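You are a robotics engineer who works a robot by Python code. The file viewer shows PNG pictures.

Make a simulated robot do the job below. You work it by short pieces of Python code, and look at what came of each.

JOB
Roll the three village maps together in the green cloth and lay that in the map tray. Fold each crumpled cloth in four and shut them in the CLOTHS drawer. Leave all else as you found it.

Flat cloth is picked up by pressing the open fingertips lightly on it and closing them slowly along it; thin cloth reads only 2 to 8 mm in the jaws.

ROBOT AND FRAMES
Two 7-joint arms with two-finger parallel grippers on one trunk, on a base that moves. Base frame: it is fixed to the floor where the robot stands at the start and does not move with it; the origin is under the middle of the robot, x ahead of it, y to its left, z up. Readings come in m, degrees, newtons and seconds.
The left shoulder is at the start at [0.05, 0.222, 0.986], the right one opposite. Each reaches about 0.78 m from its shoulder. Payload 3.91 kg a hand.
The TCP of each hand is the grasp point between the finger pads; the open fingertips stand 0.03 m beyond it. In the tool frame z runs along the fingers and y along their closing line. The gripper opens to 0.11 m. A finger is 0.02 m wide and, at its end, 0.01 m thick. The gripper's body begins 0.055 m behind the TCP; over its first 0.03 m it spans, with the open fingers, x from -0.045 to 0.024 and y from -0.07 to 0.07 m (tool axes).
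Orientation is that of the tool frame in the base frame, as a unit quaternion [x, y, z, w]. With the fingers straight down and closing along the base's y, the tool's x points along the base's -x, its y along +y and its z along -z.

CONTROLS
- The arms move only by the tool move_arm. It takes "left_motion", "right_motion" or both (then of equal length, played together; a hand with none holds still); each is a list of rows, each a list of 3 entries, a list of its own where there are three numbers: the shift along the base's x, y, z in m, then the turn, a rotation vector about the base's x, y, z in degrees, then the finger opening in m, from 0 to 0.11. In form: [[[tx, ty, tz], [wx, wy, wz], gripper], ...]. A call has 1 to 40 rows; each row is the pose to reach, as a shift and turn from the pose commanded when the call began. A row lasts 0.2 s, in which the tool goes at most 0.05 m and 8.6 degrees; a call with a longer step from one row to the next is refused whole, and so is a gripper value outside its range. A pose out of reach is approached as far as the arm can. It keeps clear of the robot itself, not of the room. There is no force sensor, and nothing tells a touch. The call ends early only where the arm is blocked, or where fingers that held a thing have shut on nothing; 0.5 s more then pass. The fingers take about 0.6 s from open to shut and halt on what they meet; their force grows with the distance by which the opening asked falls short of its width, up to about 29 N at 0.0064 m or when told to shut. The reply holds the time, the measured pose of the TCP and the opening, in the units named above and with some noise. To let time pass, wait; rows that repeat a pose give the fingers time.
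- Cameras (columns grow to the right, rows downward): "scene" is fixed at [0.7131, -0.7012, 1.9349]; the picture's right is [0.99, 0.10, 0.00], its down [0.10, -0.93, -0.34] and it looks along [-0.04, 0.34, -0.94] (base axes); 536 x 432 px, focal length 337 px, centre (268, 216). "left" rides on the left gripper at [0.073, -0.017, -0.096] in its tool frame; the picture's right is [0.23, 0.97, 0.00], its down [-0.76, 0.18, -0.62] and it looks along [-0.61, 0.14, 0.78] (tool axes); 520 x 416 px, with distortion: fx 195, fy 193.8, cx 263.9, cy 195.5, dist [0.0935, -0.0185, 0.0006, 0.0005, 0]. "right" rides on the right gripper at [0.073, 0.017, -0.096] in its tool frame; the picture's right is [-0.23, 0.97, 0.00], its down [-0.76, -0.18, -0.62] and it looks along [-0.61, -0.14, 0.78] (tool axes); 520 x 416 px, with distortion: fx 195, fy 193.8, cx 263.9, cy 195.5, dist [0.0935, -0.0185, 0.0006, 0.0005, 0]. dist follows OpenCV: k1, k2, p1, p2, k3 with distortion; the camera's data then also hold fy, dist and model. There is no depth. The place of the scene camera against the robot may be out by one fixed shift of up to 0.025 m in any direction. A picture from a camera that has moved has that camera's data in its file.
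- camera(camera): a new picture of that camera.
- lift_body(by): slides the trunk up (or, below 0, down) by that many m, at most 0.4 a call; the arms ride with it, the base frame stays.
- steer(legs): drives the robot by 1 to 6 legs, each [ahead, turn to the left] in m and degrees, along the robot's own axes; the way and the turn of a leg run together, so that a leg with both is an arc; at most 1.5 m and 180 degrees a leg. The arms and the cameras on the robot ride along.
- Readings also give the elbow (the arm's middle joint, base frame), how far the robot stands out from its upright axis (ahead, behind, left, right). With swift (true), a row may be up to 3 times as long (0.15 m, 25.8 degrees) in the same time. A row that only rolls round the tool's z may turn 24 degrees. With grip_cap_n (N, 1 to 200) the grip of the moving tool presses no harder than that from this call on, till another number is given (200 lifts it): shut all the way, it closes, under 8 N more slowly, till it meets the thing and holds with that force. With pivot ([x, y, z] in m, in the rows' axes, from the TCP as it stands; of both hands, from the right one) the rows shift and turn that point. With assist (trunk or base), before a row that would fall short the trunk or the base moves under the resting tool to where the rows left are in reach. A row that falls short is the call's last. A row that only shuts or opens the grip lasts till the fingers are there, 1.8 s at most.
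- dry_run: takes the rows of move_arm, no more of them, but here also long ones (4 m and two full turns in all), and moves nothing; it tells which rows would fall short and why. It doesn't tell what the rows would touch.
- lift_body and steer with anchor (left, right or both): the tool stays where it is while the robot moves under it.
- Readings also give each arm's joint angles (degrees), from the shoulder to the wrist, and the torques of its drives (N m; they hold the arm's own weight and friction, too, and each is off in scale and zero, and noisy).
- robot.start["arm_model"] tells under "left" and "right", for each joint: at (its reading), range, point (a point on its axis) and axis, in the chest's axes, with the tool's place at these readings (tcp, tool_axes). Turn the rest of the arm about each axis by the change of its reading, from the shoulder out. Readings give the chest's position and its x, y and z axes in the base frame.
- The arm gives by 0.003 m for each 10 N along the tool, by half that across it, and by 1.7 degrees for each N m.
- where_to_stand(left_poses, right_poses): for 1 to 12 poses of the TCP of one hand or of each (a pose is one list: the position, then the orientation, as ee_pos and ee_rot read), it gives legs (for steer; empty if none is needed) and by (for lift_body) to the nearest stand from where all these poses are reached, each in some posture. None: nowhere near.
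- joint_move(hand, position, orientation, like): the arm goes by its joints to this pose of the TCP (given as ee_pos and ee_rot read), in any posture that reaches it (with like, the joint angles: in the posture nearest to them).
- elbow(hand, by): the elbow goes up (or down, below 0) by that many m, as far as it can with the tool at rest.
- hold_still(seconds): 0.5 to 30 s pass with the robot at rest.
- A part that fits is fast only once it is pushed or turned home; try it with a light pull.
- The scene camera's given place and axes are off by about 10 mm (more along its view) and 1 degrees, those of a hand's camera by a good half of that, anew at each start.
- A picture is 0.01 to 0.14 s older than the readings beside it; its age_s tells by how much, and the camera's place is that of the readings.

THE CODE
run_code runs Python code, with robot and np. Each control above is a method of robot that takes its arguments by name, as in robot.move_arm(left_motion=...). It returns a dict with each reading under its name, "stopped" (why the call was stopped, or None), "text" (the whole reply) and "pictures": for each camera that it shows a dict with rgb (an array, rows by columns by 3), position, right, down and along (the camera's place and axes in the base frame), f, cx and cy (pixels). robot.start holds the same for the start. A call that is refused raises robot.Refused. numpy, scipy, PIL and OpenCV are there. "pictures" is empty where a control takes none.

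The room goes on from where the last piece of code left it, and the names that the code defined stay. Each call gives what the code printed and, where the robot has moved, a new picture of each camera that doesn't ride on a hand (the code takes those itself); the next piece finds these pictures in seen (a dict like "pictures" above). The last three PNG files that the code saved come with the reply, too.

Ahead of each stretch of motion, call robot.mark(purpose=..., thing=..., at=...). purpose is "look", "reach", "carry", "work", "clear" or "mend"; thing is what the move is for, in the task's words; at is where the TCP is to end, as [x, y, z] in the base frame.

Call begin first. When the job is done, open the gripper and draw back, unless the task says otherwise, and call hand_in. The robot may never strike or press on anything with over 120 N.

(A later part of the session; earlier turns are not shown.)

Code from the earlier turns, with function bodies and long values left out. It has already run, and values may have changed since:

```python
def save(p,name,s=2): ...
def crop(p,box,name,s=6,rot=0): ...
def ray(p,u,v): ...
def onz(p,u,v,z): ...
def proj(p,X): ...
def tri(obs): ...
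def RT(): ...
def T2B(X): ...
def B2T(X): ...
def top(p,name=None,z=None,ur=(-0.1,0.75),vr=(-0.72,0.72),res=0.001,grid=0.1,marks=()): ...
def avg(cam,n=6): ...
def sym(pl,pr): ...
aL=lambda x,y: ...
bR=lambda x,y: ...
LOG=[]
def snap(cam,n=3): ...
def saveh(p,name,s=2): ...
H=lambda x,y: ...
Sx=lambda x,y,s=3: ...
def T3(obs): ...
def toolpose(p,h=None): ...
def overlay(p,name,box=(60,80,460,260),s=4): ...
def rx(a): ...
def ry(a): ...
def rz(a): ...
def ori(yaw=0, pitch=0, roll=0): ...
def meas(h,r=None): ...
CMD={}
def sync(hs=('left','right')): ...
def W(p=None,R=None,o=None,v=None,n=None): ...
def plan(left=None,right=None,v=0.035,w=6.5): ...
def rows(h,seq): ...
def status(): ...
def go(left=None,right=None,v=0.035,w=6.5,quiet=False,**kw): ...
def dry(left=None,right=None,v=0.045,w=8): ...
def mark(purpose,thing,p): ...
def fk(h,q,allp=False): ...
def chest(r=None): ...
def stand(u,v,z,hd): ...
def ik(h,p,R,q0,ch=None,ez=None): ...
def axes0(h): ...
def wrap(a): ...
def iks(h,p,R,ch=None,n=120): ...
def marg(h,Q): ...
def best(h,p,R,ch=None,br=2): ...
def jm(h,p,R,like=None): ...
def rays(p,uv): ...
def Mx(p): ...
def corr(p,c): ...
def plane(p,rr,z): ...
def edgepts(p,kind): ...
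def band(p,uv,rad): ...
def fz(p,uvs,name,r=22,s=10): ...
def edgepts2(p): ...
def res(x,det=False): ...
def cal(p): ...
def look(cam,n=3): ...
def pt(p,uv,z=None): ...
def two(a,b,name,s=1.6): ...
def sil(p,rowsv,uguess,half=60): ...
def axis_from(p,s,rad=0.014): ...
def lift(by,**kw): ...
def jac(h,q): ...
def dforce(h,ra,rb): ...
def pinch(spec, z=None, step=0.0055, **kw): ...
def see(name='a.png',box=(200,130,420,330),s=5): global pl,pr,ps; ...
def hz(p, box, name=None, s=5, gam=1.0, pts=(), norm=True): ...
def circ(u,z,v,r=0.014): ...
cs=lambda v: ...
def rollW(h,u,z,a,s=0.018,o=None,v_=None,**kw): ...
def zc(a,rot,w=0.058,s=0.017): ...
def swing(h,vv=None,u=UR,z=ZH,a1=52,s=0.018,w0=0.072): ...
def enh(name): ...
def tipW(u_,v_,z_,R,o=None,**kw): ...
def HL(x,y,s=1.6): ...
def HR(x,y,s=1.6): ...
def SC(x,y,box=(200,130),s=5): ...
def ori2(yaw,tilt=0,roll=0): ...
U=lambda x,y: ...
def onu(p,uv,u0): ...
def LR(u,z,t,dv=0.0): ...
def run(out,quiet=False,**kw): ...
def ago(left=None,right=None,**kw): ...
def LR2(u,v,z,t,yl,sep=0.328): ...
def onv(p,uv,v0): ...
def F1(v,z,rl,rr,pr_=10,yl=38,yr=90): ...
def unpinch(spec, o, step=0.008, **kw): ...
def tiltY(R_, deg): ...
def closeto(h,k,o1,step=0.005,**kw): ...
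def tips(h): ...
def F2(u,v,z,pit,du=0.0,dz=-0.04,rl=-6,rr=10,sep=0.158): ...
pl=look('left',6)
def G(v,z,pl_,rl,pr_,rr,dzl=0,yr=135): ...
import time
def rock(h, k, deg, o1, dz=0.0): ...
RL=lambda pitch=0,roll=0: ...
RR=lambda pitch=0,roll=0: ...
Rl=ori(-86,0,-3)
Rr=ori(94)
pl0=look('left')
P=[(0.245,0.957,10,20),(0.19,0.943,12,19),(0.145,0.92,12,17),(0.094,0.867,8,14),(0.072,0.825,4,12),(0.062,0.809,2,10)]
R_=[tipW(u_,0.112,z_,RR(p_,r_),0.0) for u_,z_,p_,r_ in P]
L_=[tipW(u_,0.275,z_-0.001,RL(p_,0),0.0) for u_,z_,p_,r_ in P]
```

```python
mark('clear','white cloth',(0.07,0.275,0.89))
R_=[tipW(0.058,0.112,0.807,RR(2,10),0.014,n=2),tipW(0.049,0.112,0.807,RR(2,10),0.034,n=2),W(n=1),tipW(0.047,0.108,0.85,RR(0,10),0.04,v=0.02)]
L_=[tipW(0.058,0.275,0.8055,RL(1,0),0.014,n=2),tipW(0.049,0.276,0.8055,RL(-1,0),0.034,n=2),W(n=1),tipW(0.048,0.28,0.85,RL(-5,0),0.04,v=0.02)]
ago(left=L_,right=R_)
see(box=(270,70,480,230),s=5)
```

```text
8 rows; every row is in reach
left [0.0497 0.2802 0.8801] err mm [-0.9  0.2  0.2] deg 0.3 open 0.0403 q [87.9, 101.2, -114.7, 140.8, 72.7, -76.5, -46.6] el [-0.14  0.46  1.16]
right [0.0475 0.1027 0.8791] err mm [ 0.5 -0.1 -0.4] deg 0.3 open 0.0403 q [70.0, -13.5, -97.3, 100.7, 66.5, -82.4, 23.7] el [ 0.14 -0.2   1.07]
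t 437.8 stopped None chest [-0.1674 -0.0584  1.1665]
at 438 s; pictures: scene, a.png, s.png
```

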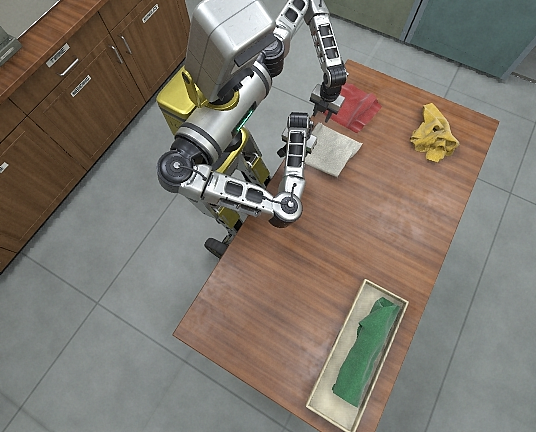

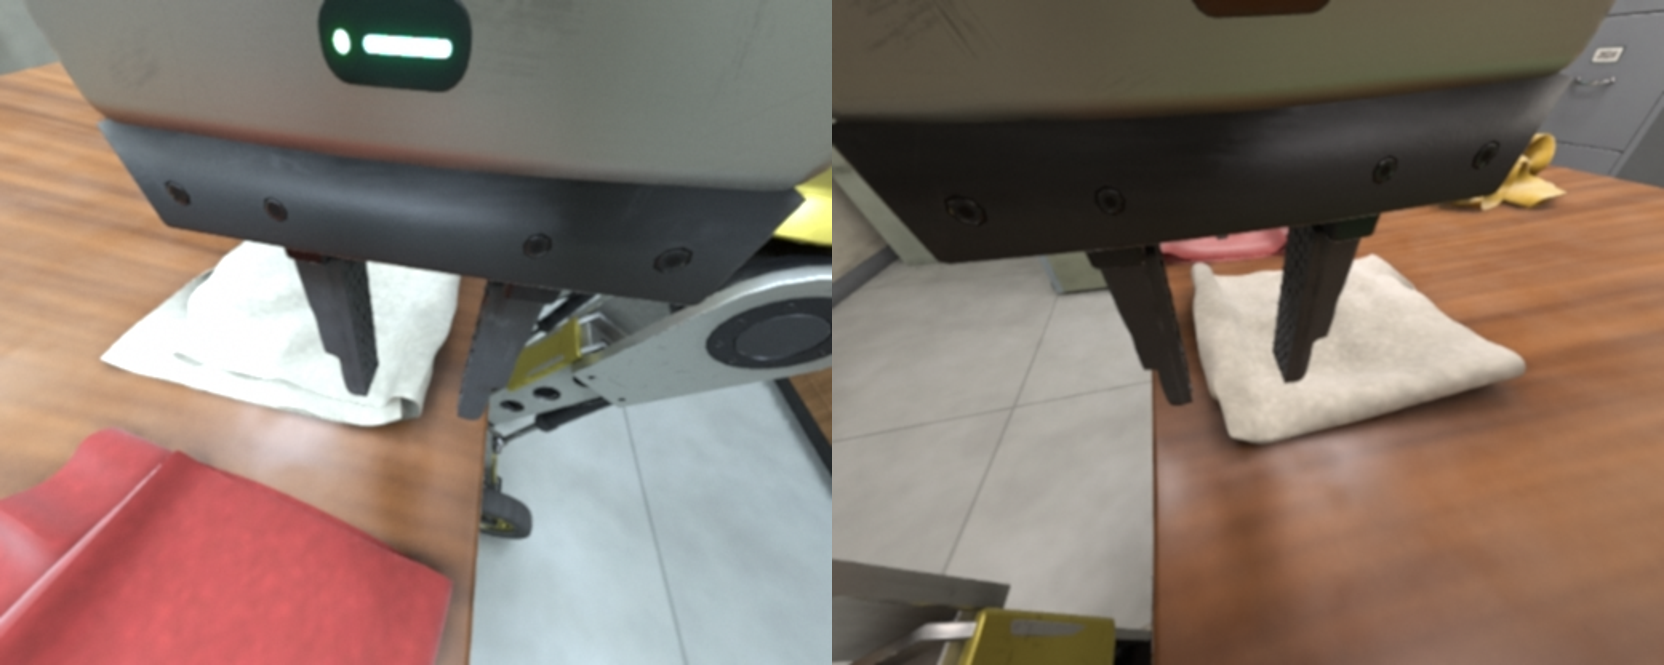

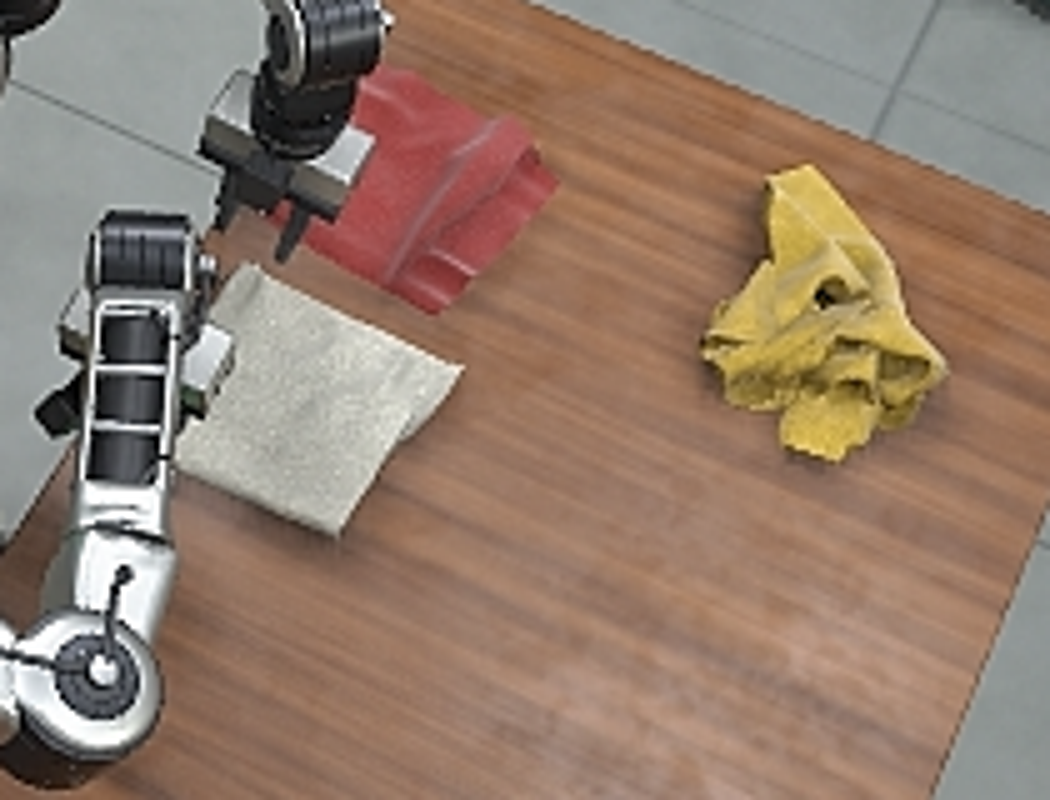

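```python
ps=look('scene',16); hz(ps,(400,92,470,170),'z.png',s=13)
top(ps,'t.png',z=0.805,ur=(0.32,0.62),vr=(0.28,0.64),res=0.0004,grid=0.05);
cands=[(i,p) for i,p in enumerate(LOG) if p['cam']=='left']
X=T2B(np.array([0.45,0.45,0.81]))
out=[]
for i,p in cands:
    d=X-p['position']; z=d@p['along']
    if z>0.02:
        uv=np.array([519,415])-proj(p,X[None])[0]
        if 0<uv[0]<520 and 190<uv[1]<416 and np.hypot(d@p['right'],d@p['down'])<1.9*z: out.append((round(np.linalg.norm(d),2),i,np.round(uv)))
print(sorted(out,key=lambda a:a[0])[:10])
```

```text
[(np.float64(0.26), 200, array([169., 330.])), (np.float64(0.26), 202, array([169., 330.])), (np.float64(0.35), 147, array([288., 197.])), (np.float64(0.36), 169, array([118., 212.])), (np.float64(0.36), 173, array([118., 212.])), (np.float64(0.37), 183, array([ 14., 217.])), (np.float64(0.53), 6, array([196., 212.])), (np.float64(0.6), 177, array([ 51., 337.])), (np.float64(0.6), 181, array([ 51., 337.]))]
at 438 s; pictures: z.png, t.png
```

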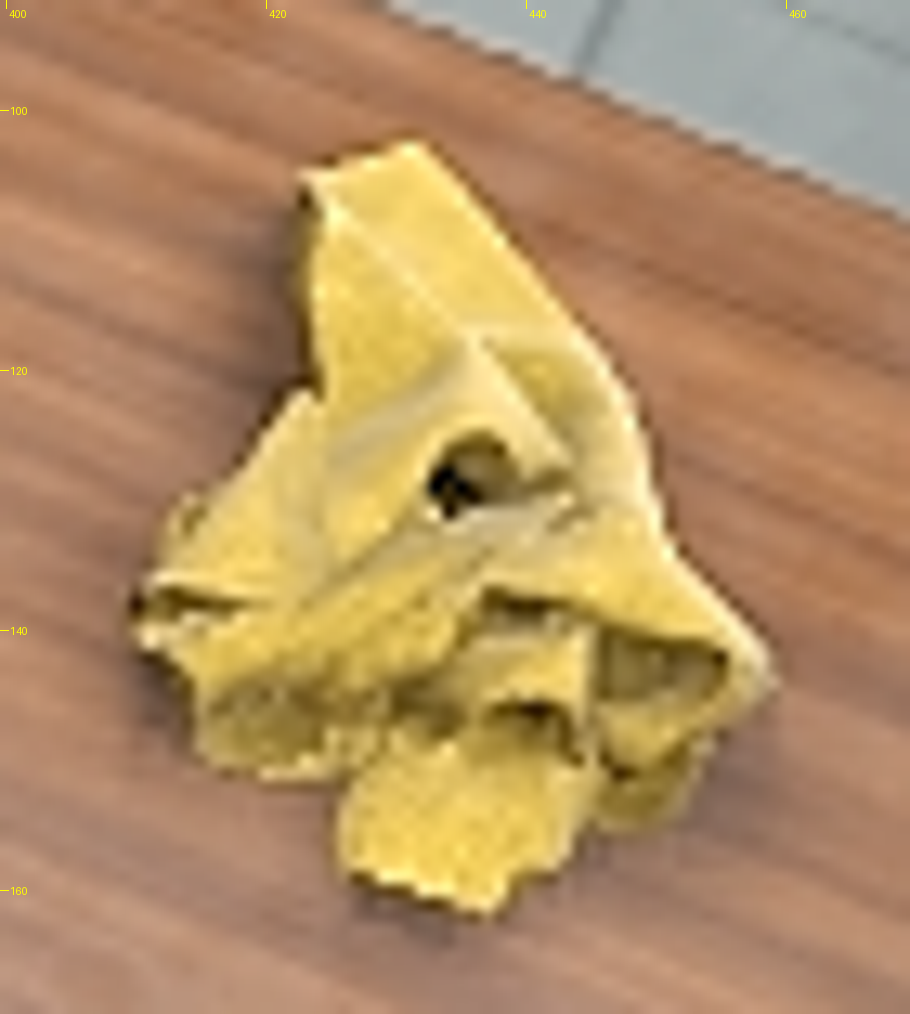

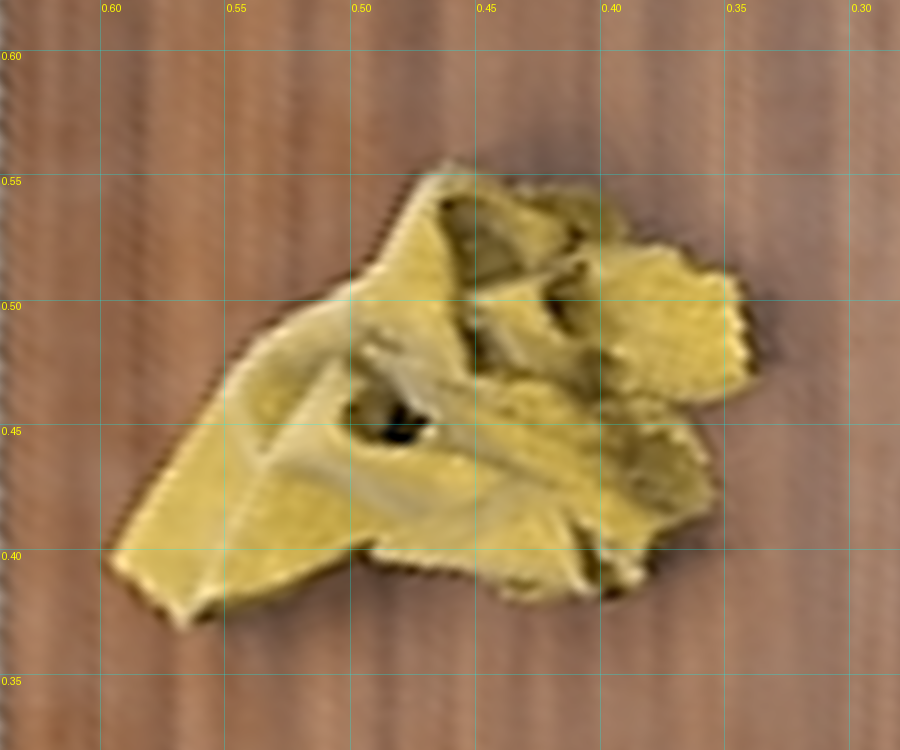

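```python
hz(LOG[200],(60,230,300,416),'z.png',s=5)
rs=[(i,p) for i,p in enumerate(LOG) if p['cam']=='right'][-2][1]
hz(rs,(255,180,345,250),'z2.png',s=12)
ls=[(i,p) for i,p in enumerate(LOG) if p['cam']=='left'][-3][1]
hz(ls,(0,300,190,416),'z3.png',s=6);
```

```text
at 438 s; pictures: z.png, z2.png, z3.png
```

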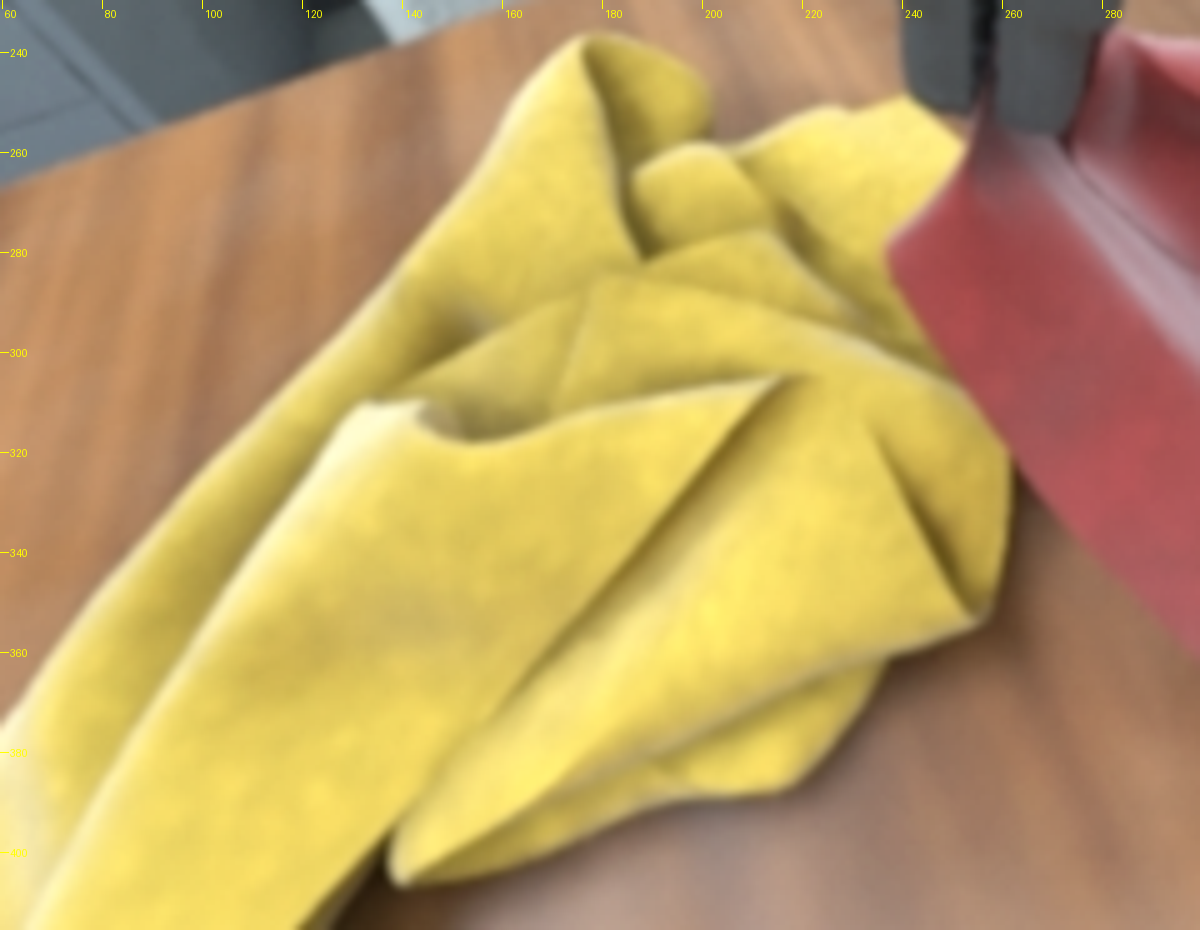

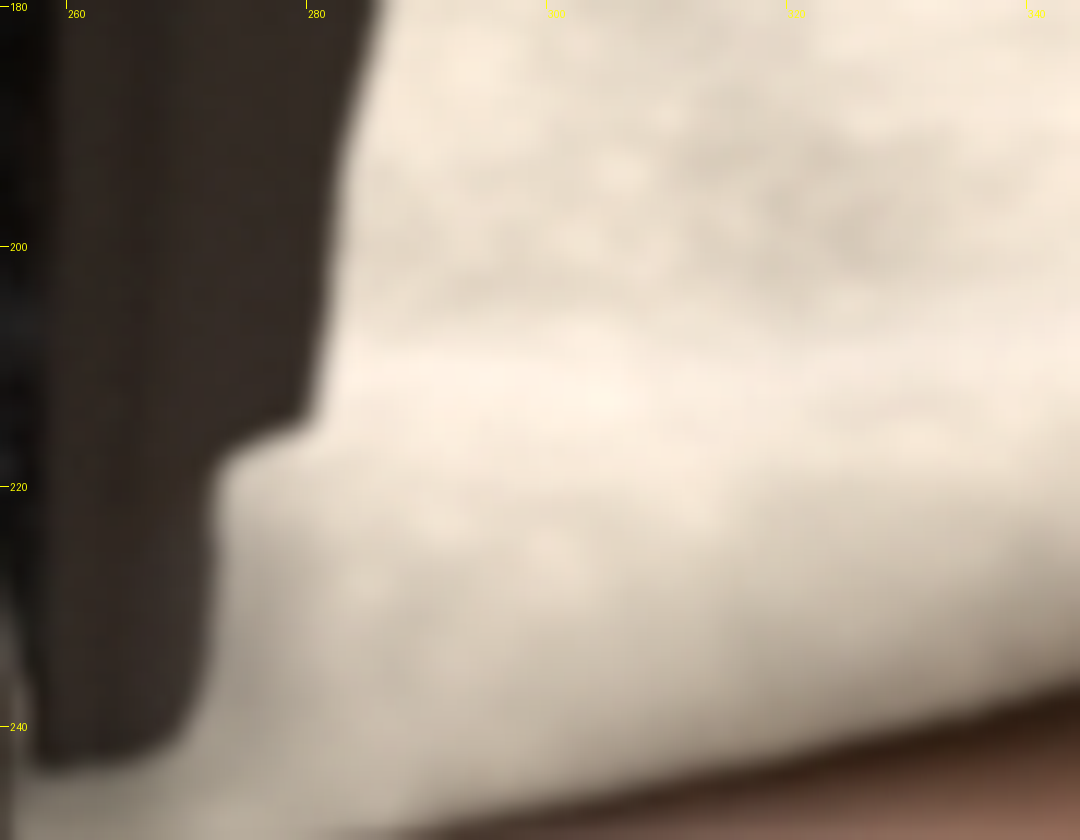

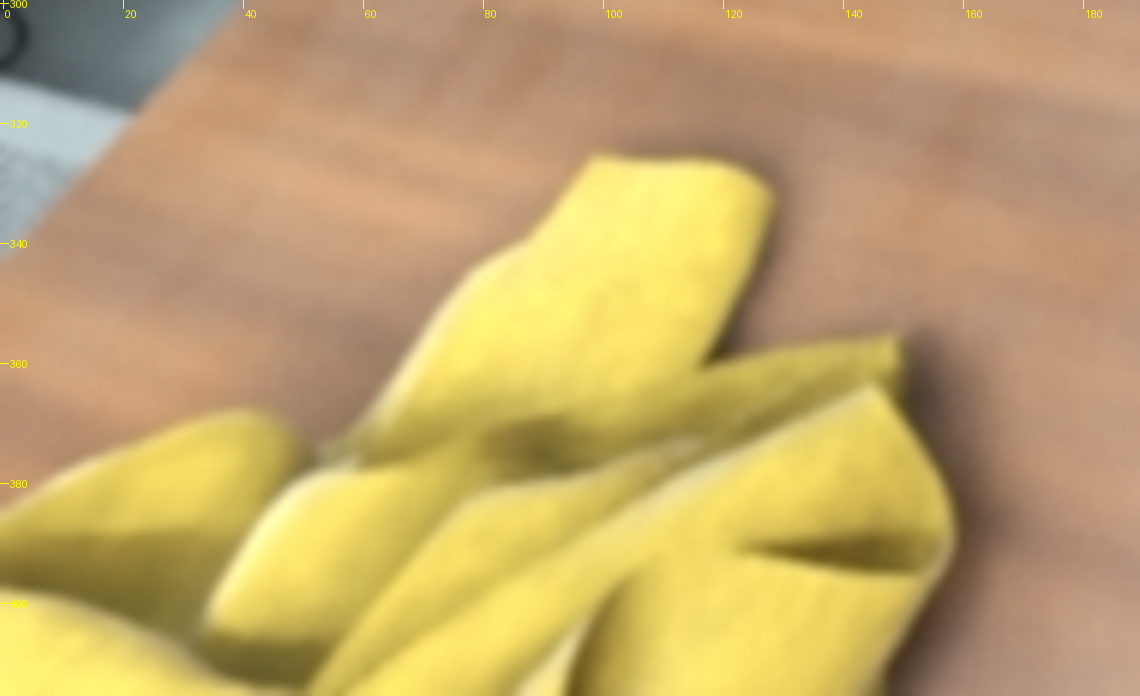

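```python
mark('reach','yellow cloth',(0.43,0.345,0.91))
L_=[tipW(0.12,0.30,0.90,ori(-65,0,0),0.04),tipW(0.28,0.32,0.92,ori(-20,14,4),0.04),tipW(0.44,0.345,0.885,ori2(17,26),0.04)]
R_=[tipW(0.07,0.06,0.89,RR(0,8),0.04),tipW(0.13,-0.05,0.92,RR(0,3),0.04),tipW(0.17,-0.14,0.92,RR(0,0),0.04)]
ago(left=L_,right=R_,v=0.04,w=7.5)
pl=look('left',4); hz(pl,(0,130,520,416),'z.png',s=3)
top(pl,'t.png',z=0.805,ur=(0.32,0.62),vr=(0.24,0.6),res=0.0004,grid=0.05);
```

```text
17 rows; every row is in reach
left [0.4269 0.3414 0.912 ] err mm [-0.5  0.3  0. ] deg 0.3 open 0.0403 q [89.3, 55.9, -105.3, 74.5, 75.0, -54.6, 45.4] el [0.08 0.39 1.16]
right [ 0.1705 -0.1399  0.9496] err mm [ 0.5  0.1 -0.4] deg 0.4 open 0.0403 q [81.3, 31.3, -86.2, 120.1, 83.1, -92.7, -3.5] el [ 0.13 -0.43  1.13]
t 441.6 stopped None chest [-0.1675 -0.0583  1.1654]
at 442 s; pictures: scene, z.png, t.png
```

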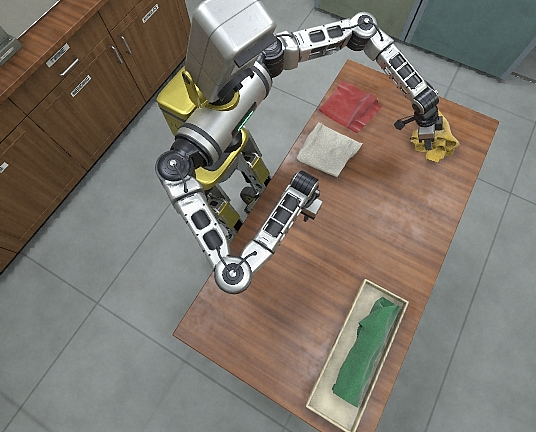

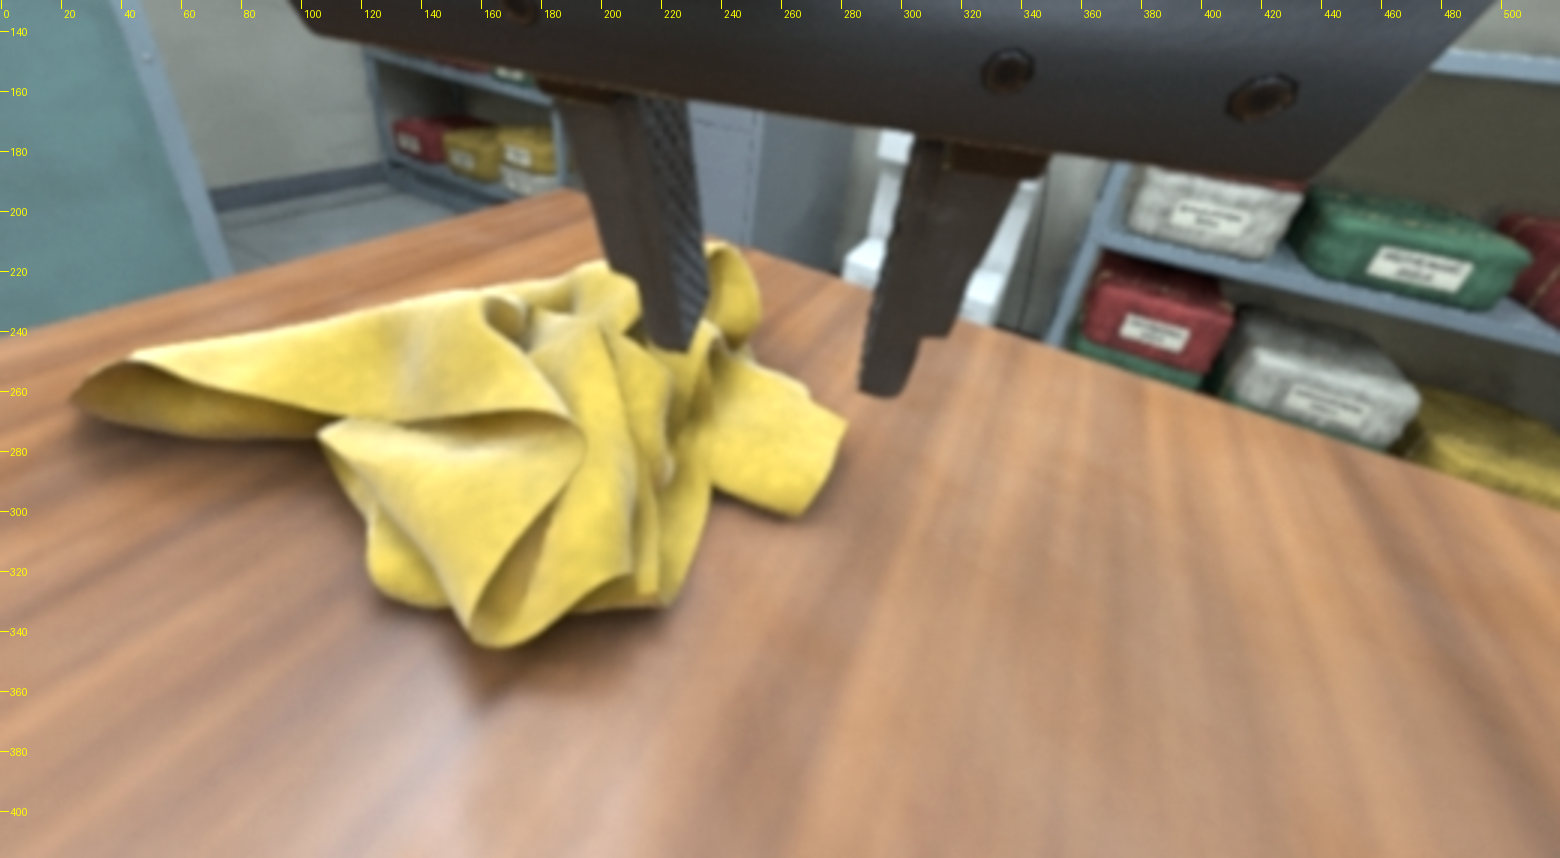

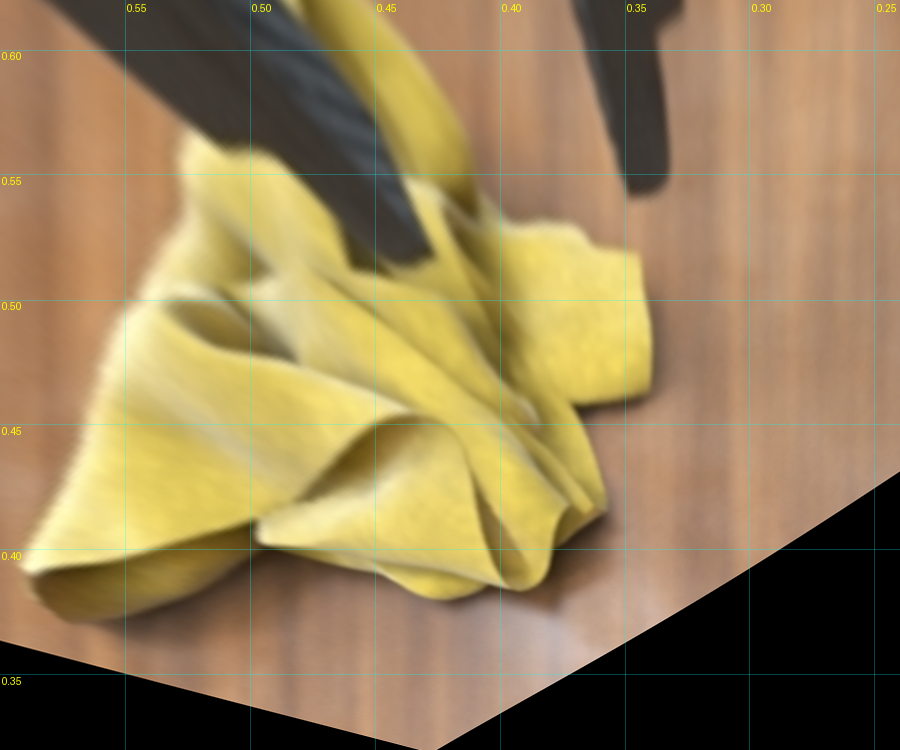

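```python
pl=look('left',8); hz(pl,(215,230,300,315),'z.png',s=12,gam=1.5)
print(T3([(pl,*U(281.5,271)),(ls,*U(98.5,325.5))]))
print(T3([(pl,*U(265,302)),(ls,*U(128,332))]))
rs=[(i,p) for i,p in enumerate(LOG) if p['cam']=='right'][-3][1]
hz(rs,(262,190,337,245),'z2.png',s=14)
for z in (0.797,0.805): print(pt(pl,U(281.5,271),z),pt(pl,U(265,302),z),pt(pl,U(269,264),z),pt(pl,U(237,291),z))
```

```text
(array([0.4943, 0.3374, 0.8259]), [0.0022, 0.0022])
(array([0.4508, 0.336 , 0.8212]), [0.0015, 0.0015])
[0.5262 0.3471 0.797 ] [0.4699 0.3431 0.797 ] [0.5291 0.3665 0.797 ] [0.4653 0.3754 0.797 ]
[0.5165 0.3446 0.805 ] [0.4629 0.3408 0.805 ] [0.5193 0.363  0.805 ] [0.4586 0.3715 0.805 ]
at 442 s; pictures: z.png, z2.png
```

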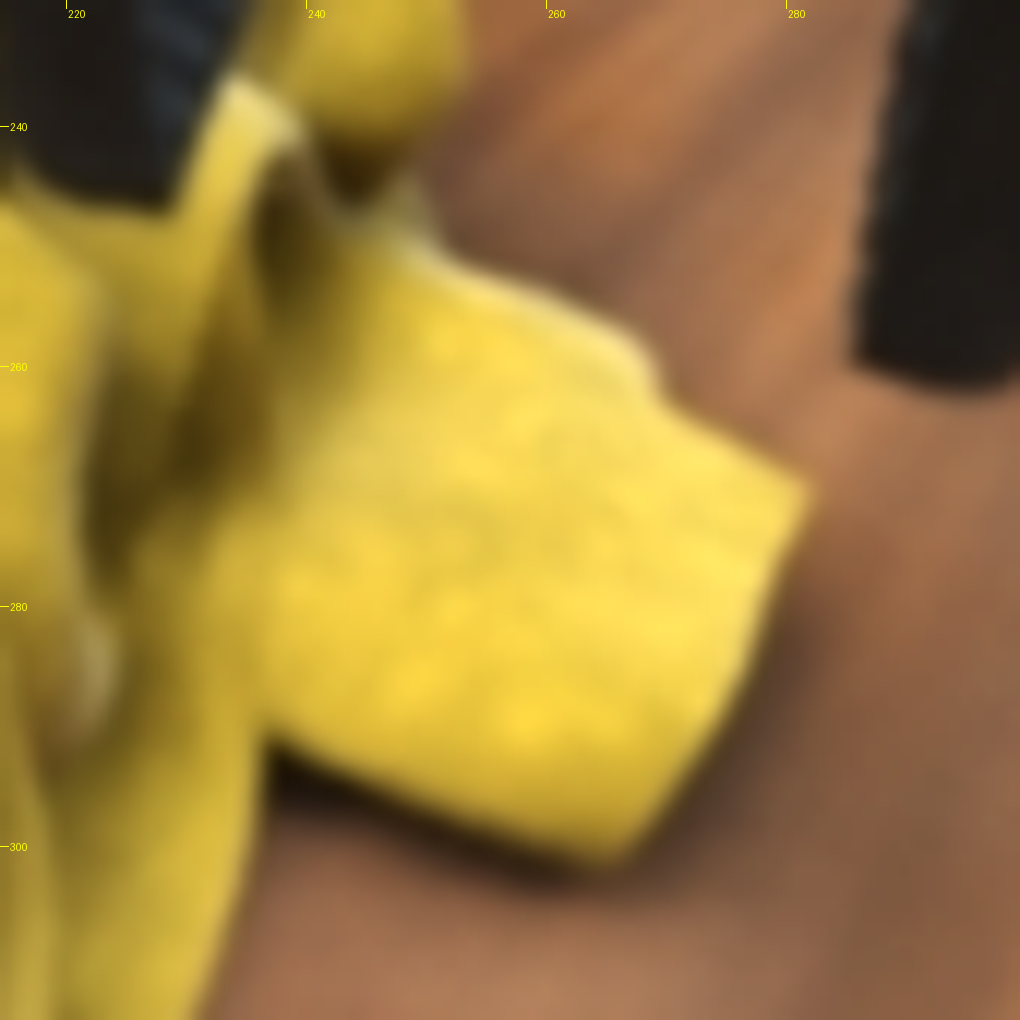

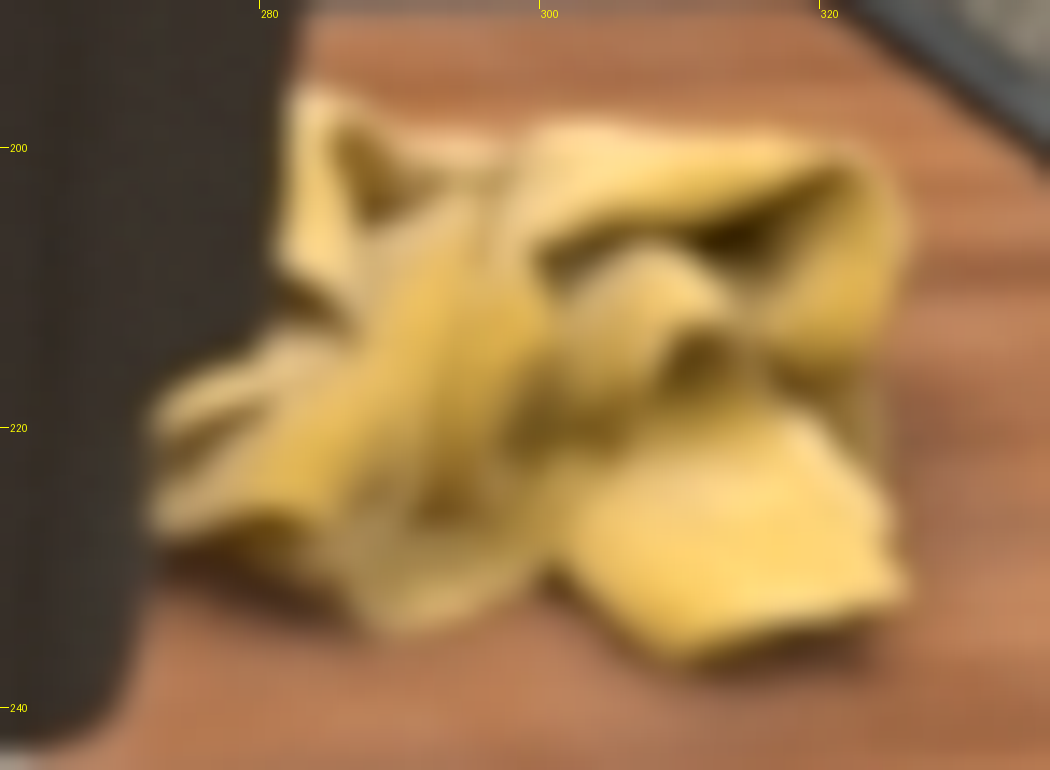

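```python
print(T3([(pl,*U(281.5,271)),(ls,*U(98.5,325.5)),(rs,*U(326,232))]))
print(T3([(pl,*U(265,302)),(ls,*U(128,332)),(rs,*U(310,236.5))]))
Rl=ori2(0,23)
mark('reach','yellow cloth corner',(0.479,0.362,0.832))
dry(left=[tipW(0.489,0.362,0.845,Rl,0.036),tipW(0.491,0.362,0.803,Rl,0.036)])
ago(left=[tipW(0.475,0.358,0.862,ori2(5,24),0.036),tipW(0.489,0.362,0.838,Rl,0.036)])
pl2=look('left',6); hz(pl2,(150,190,340,340),'z.png',s=6,gam=1.3);
```

```text
(array([0.4936, 0.3374, 0.8263]), [0.002, 0.0024, 0.0004])
(array([0.454 , 0.3364, 0.8174]), [0.0017, 0.0015, 0.0003])
4 rows; every row is in reach
3 rows; every row is in reach
left [0.4767 0.3616 0.866 ] err mm [-0.6 -0.4  0.4] deg 0.2 open 0.0362 q [78.6, 41.3, -96.7, 39.0, 96.1, -51.6, -1.0] el [0.13 0.34 1.12]
right [ 0.17   -0.1399  0.9498] err mm [-0.   0.1 -0.2] deg 0.3 open 0.0403 q [81.3, 31.3, -86.2, 120.1, 83.1, -92.8, -3.4] el [ 0.13 -0.43  1.13]
t 442.6 stopped None chest [-0.1677 -0.0584  1.1654]
at 443 s; pictures: scene, z.png
```

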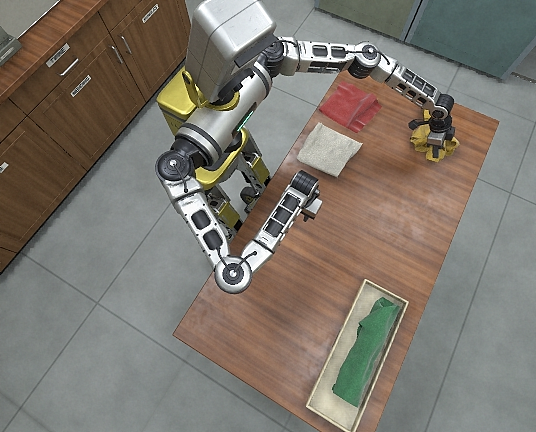

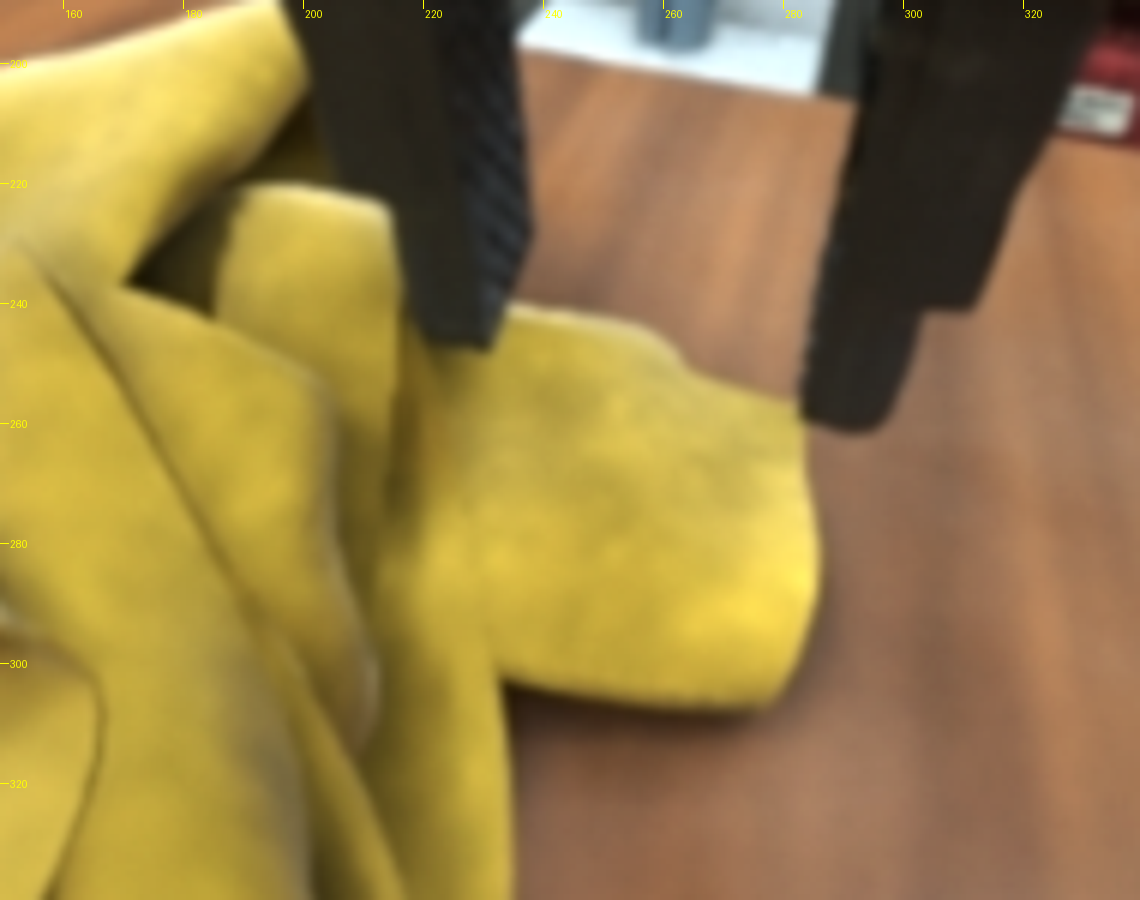

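```python
print(T3([(pl,*U(281.5,271)),(pl2,*U(283,256.5)),(ls,*U(98.5,325.5))]))
print(T3([(pl,*U(281.5,271)),(pl2,*U(283,256.5))]))
print(T3([(pl,*U(269,263)),(pl2,*U(264,251))]))
print(T3([(pl,*U(265,302)),(pl2,*U(278,307))]))
print(T3([(pl,*U(237,291)),(pl2,*U(233,303))]))
tips('left')
```

```text
(array([0.5006, 0.3395, 0.8202]), [0.0017, 0.0027, 0.0035])
(array([0.5062, 0.3419, 0.8149]), [0.001, 0.001])
(array([0.5072, 0.359 , 0.8166]), [0.0003, 0.0003])
(array([0.4623, 0.3403, 0.8067]), [0.0006, 0.0006])
(array([0.457 , 0.3705, 0.807 ]), [0.0001, 0.0001])
left tilt deg (+y finger lower) 0.05 tilt x 22.24 +y tip [0.4883 0.3837 0.8383] -y tip [0.4884 0.3395 0.8384]
at 443 s; pictures: none, as the robot has not moved
```

```python
Rl=ori2(0,25)
ago(left=[tipW(0.502,0.368,0.826,Rl,0.034,v=0.015),tipW(0.503,0.368,0.8038,Rl,0.034,v=0.008)])
tips('left'); pl2=look('left',6); hz(pl2,(150,190,340,340),'z.png',s=6,gam=1.3);
```

```text
4 rows; every row is in reach
left [0.4902 0.3681 0.8337] err mm [-0.1  0.1  2.7] deg 0.5 open 0.0334 q [73.0, 33.4, -91.7, 22.7, 99.9, -47.7, -12.1] el [0.14 0.3  1.09]
right [ 0.1697 -0.1401  0.9498] err mm [-0.3 -0.1 -0.2] deg 0.4 open 0.0403 q [81.3, 31.3, -86.2, 120.1, 83.1, -92.8, -3.4] el [ 0.13 -0.43  1.13]
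t 443.9 stopped None chest [-0.1681 -0.0588  1.1654]
left tilt deg (+y finger lower) -0.23 tilt x 24.57 +y tip [0.5031 0.3889 0.8067] -y tip [0.5031 0.3475 0.8065]
at 444 s; pictures: scene, z.png
```

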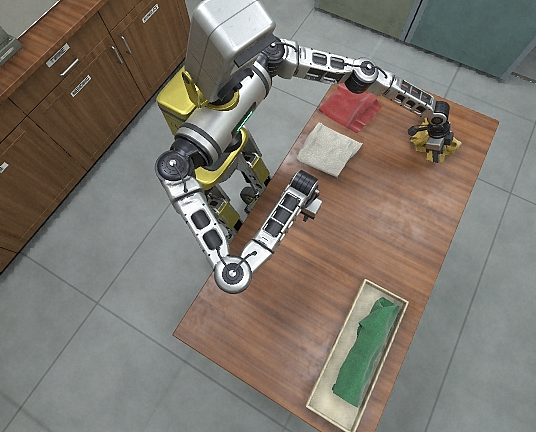

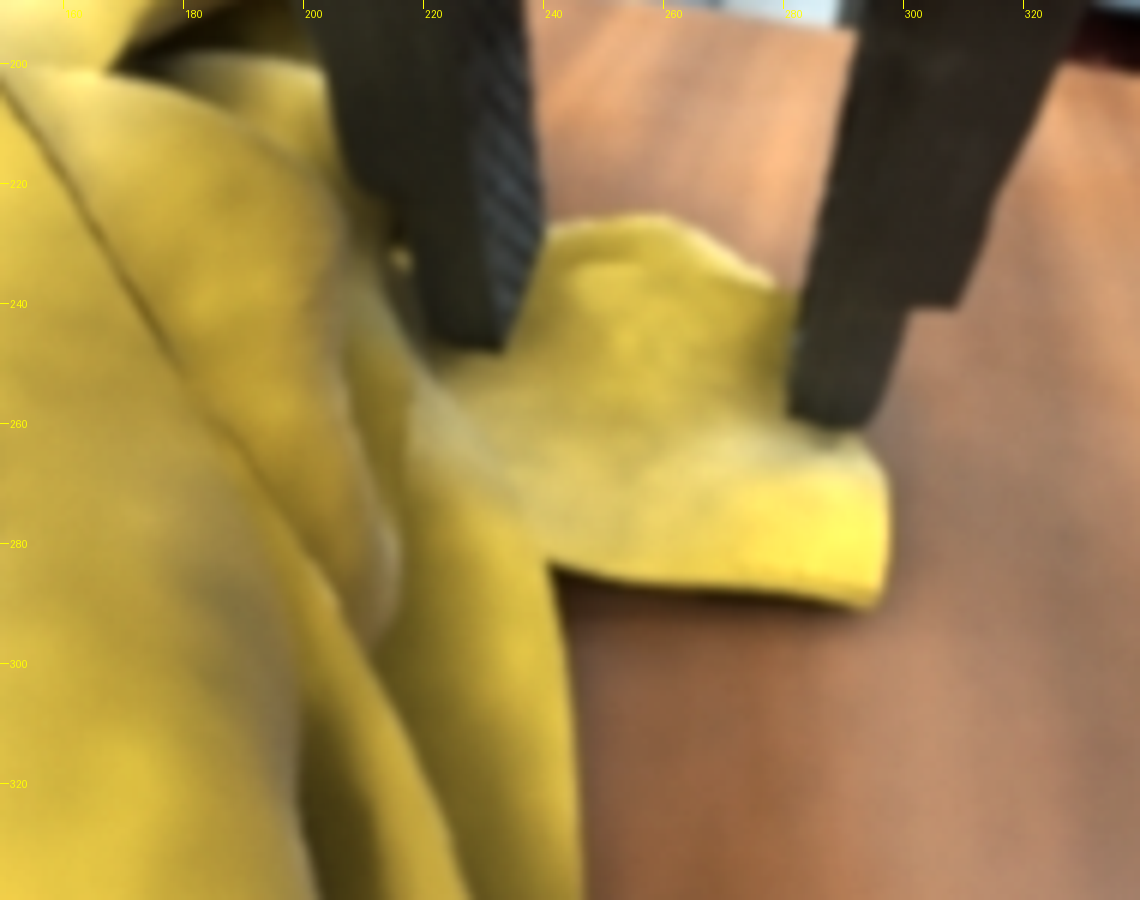

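```python
pinch({'left':0},z=CMD['left'][0][2]+0.001,step=0.005)
pl2=look('left',6); hz(pl2,(150,190,340,340),'z.png',s=6,gam=1.3);
```

```text
left [0.4895 0.3679 0.8339] err mm [-0.8 -0.1  1.9] deg 0.3 open 0.0026 q [73.1, 33.9, -91.8, 23.7, 99.5, -47.9, -11.3] el [0.14 0.3  1.09]
right [ 0.17   -0.14    0.9498] err mm [ 0.   0.  -0.2] deg 0.4 open 0.0403 q [81.3, 31.3, -86.2, 120.1, 83.1, -92.8, -3.4] el [ 0.13 -0.43  1.13]
t 451.2 stopped None chest [-0.1677 -0.0586  1.1654]
at 451 s; pictures: scene, z.png
```

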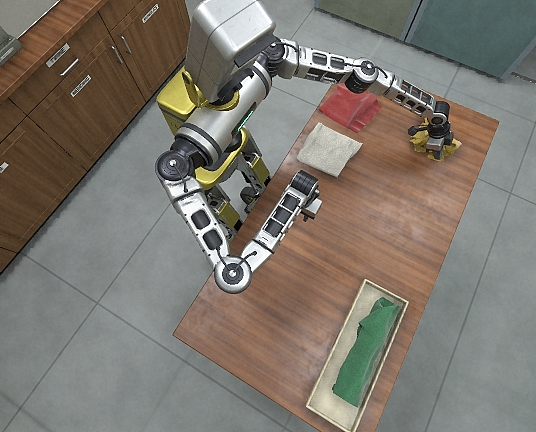

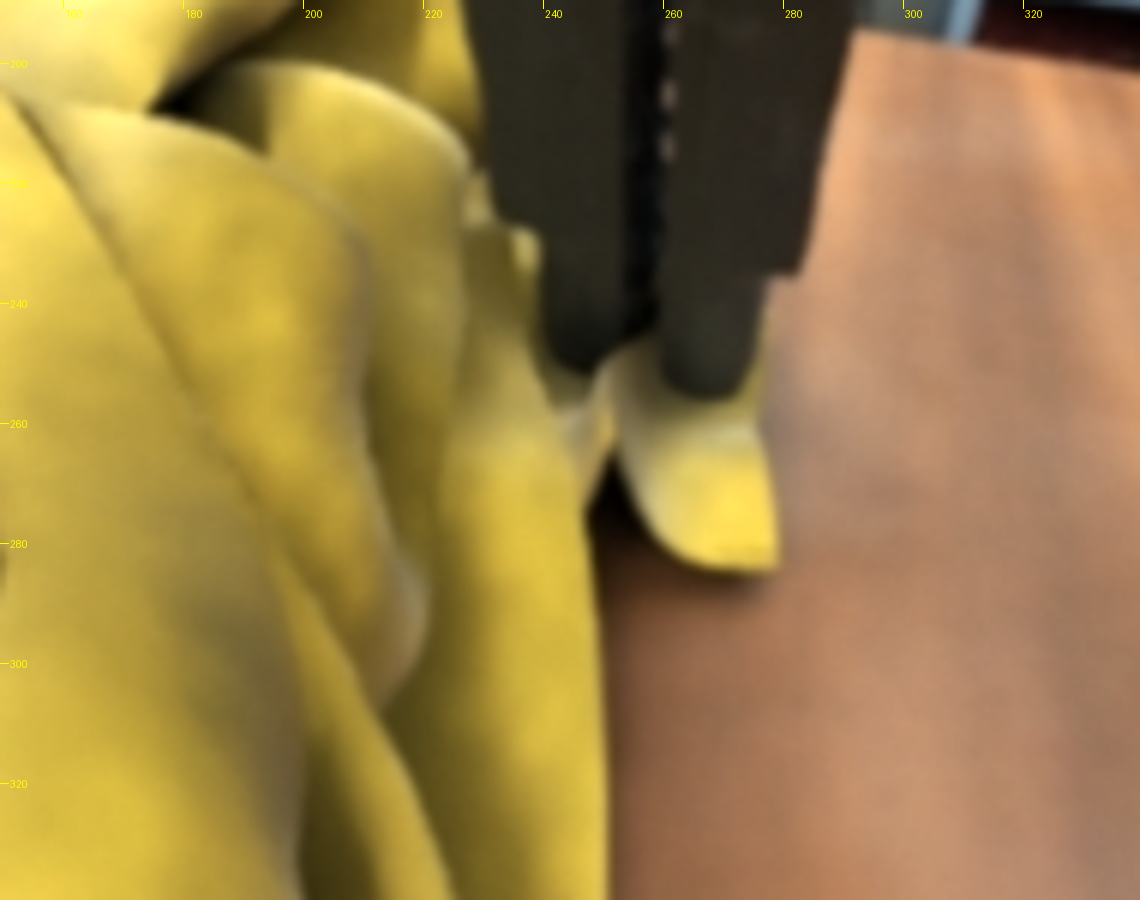

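```python
L_=[tipW(0.498,0.362,0.835,ori2(0,25),0.0,v=0.02),tipW(0.455,0.29,1.0,ori2(-6,32),0.0),tipW(0.39,0.13,1.25,ori2(-20,48),0.0),tipW(0.31,-0.02,1.335,ori2(-35,58),0.0),tipW(0.18,-0.06,1.335,ori2(-48,60),0.0,v=0.026)]
R_=[W(),tipW(0.18,-0.22,0.92,RR(0,6),0.04),tipW(0.2,-0.33,0.92,RR(0,16),0.04),W(),W()]
dry(left=L_,right=R_);
```

```text
24 rows; every row is in reach
at 451 s; pictures: scene
```

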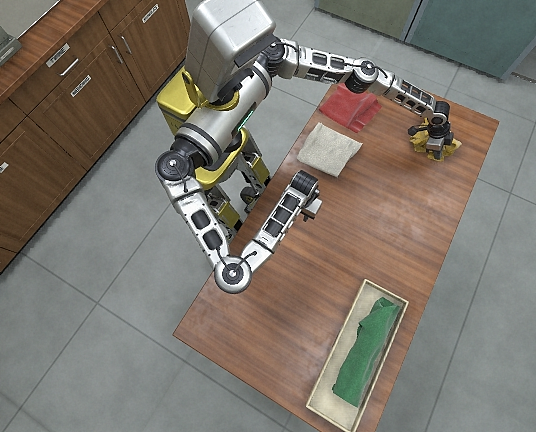

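```python
R_=[W(),tipW(0.18,-0.21,0.93,RR(0,15),0.04),tipW(0.2,-0.27,0.95,RR(0,40),0.04),W(),W()]
mark('work','yellow cloth',(0.163,-0.04,1.35))
ago(left=L_,right=R_,v=0.033)
time.sleep(2.0)
see(box=(250,70,420,260),s=5)
```

```text
24 rows; every row is in reach
left [ 0.1616 -0.0408  1.3508] err mm [-1.  -0.1  0.8] deg 0.4 open 0.0026 q [131.9, 42.7, -69.9, 119.0, 101.3, -67.7, 47.3] el [0.06 0.34 1.33]
right [ 0.2004 -0.2889  0.9725] err mm [ 0.4  0.4 -0.5] deg 0.2 open 0.0403 q [65.4, 74.8, -71.4, 114.0, 116.5, -65.6, -61.8] el [-0.04 -0.57  1.13]
t 457.1 stopped None chest [-0.1675 -0.0585  1.1667]
at 459 s; pictures: scene, a.png, s.png
```

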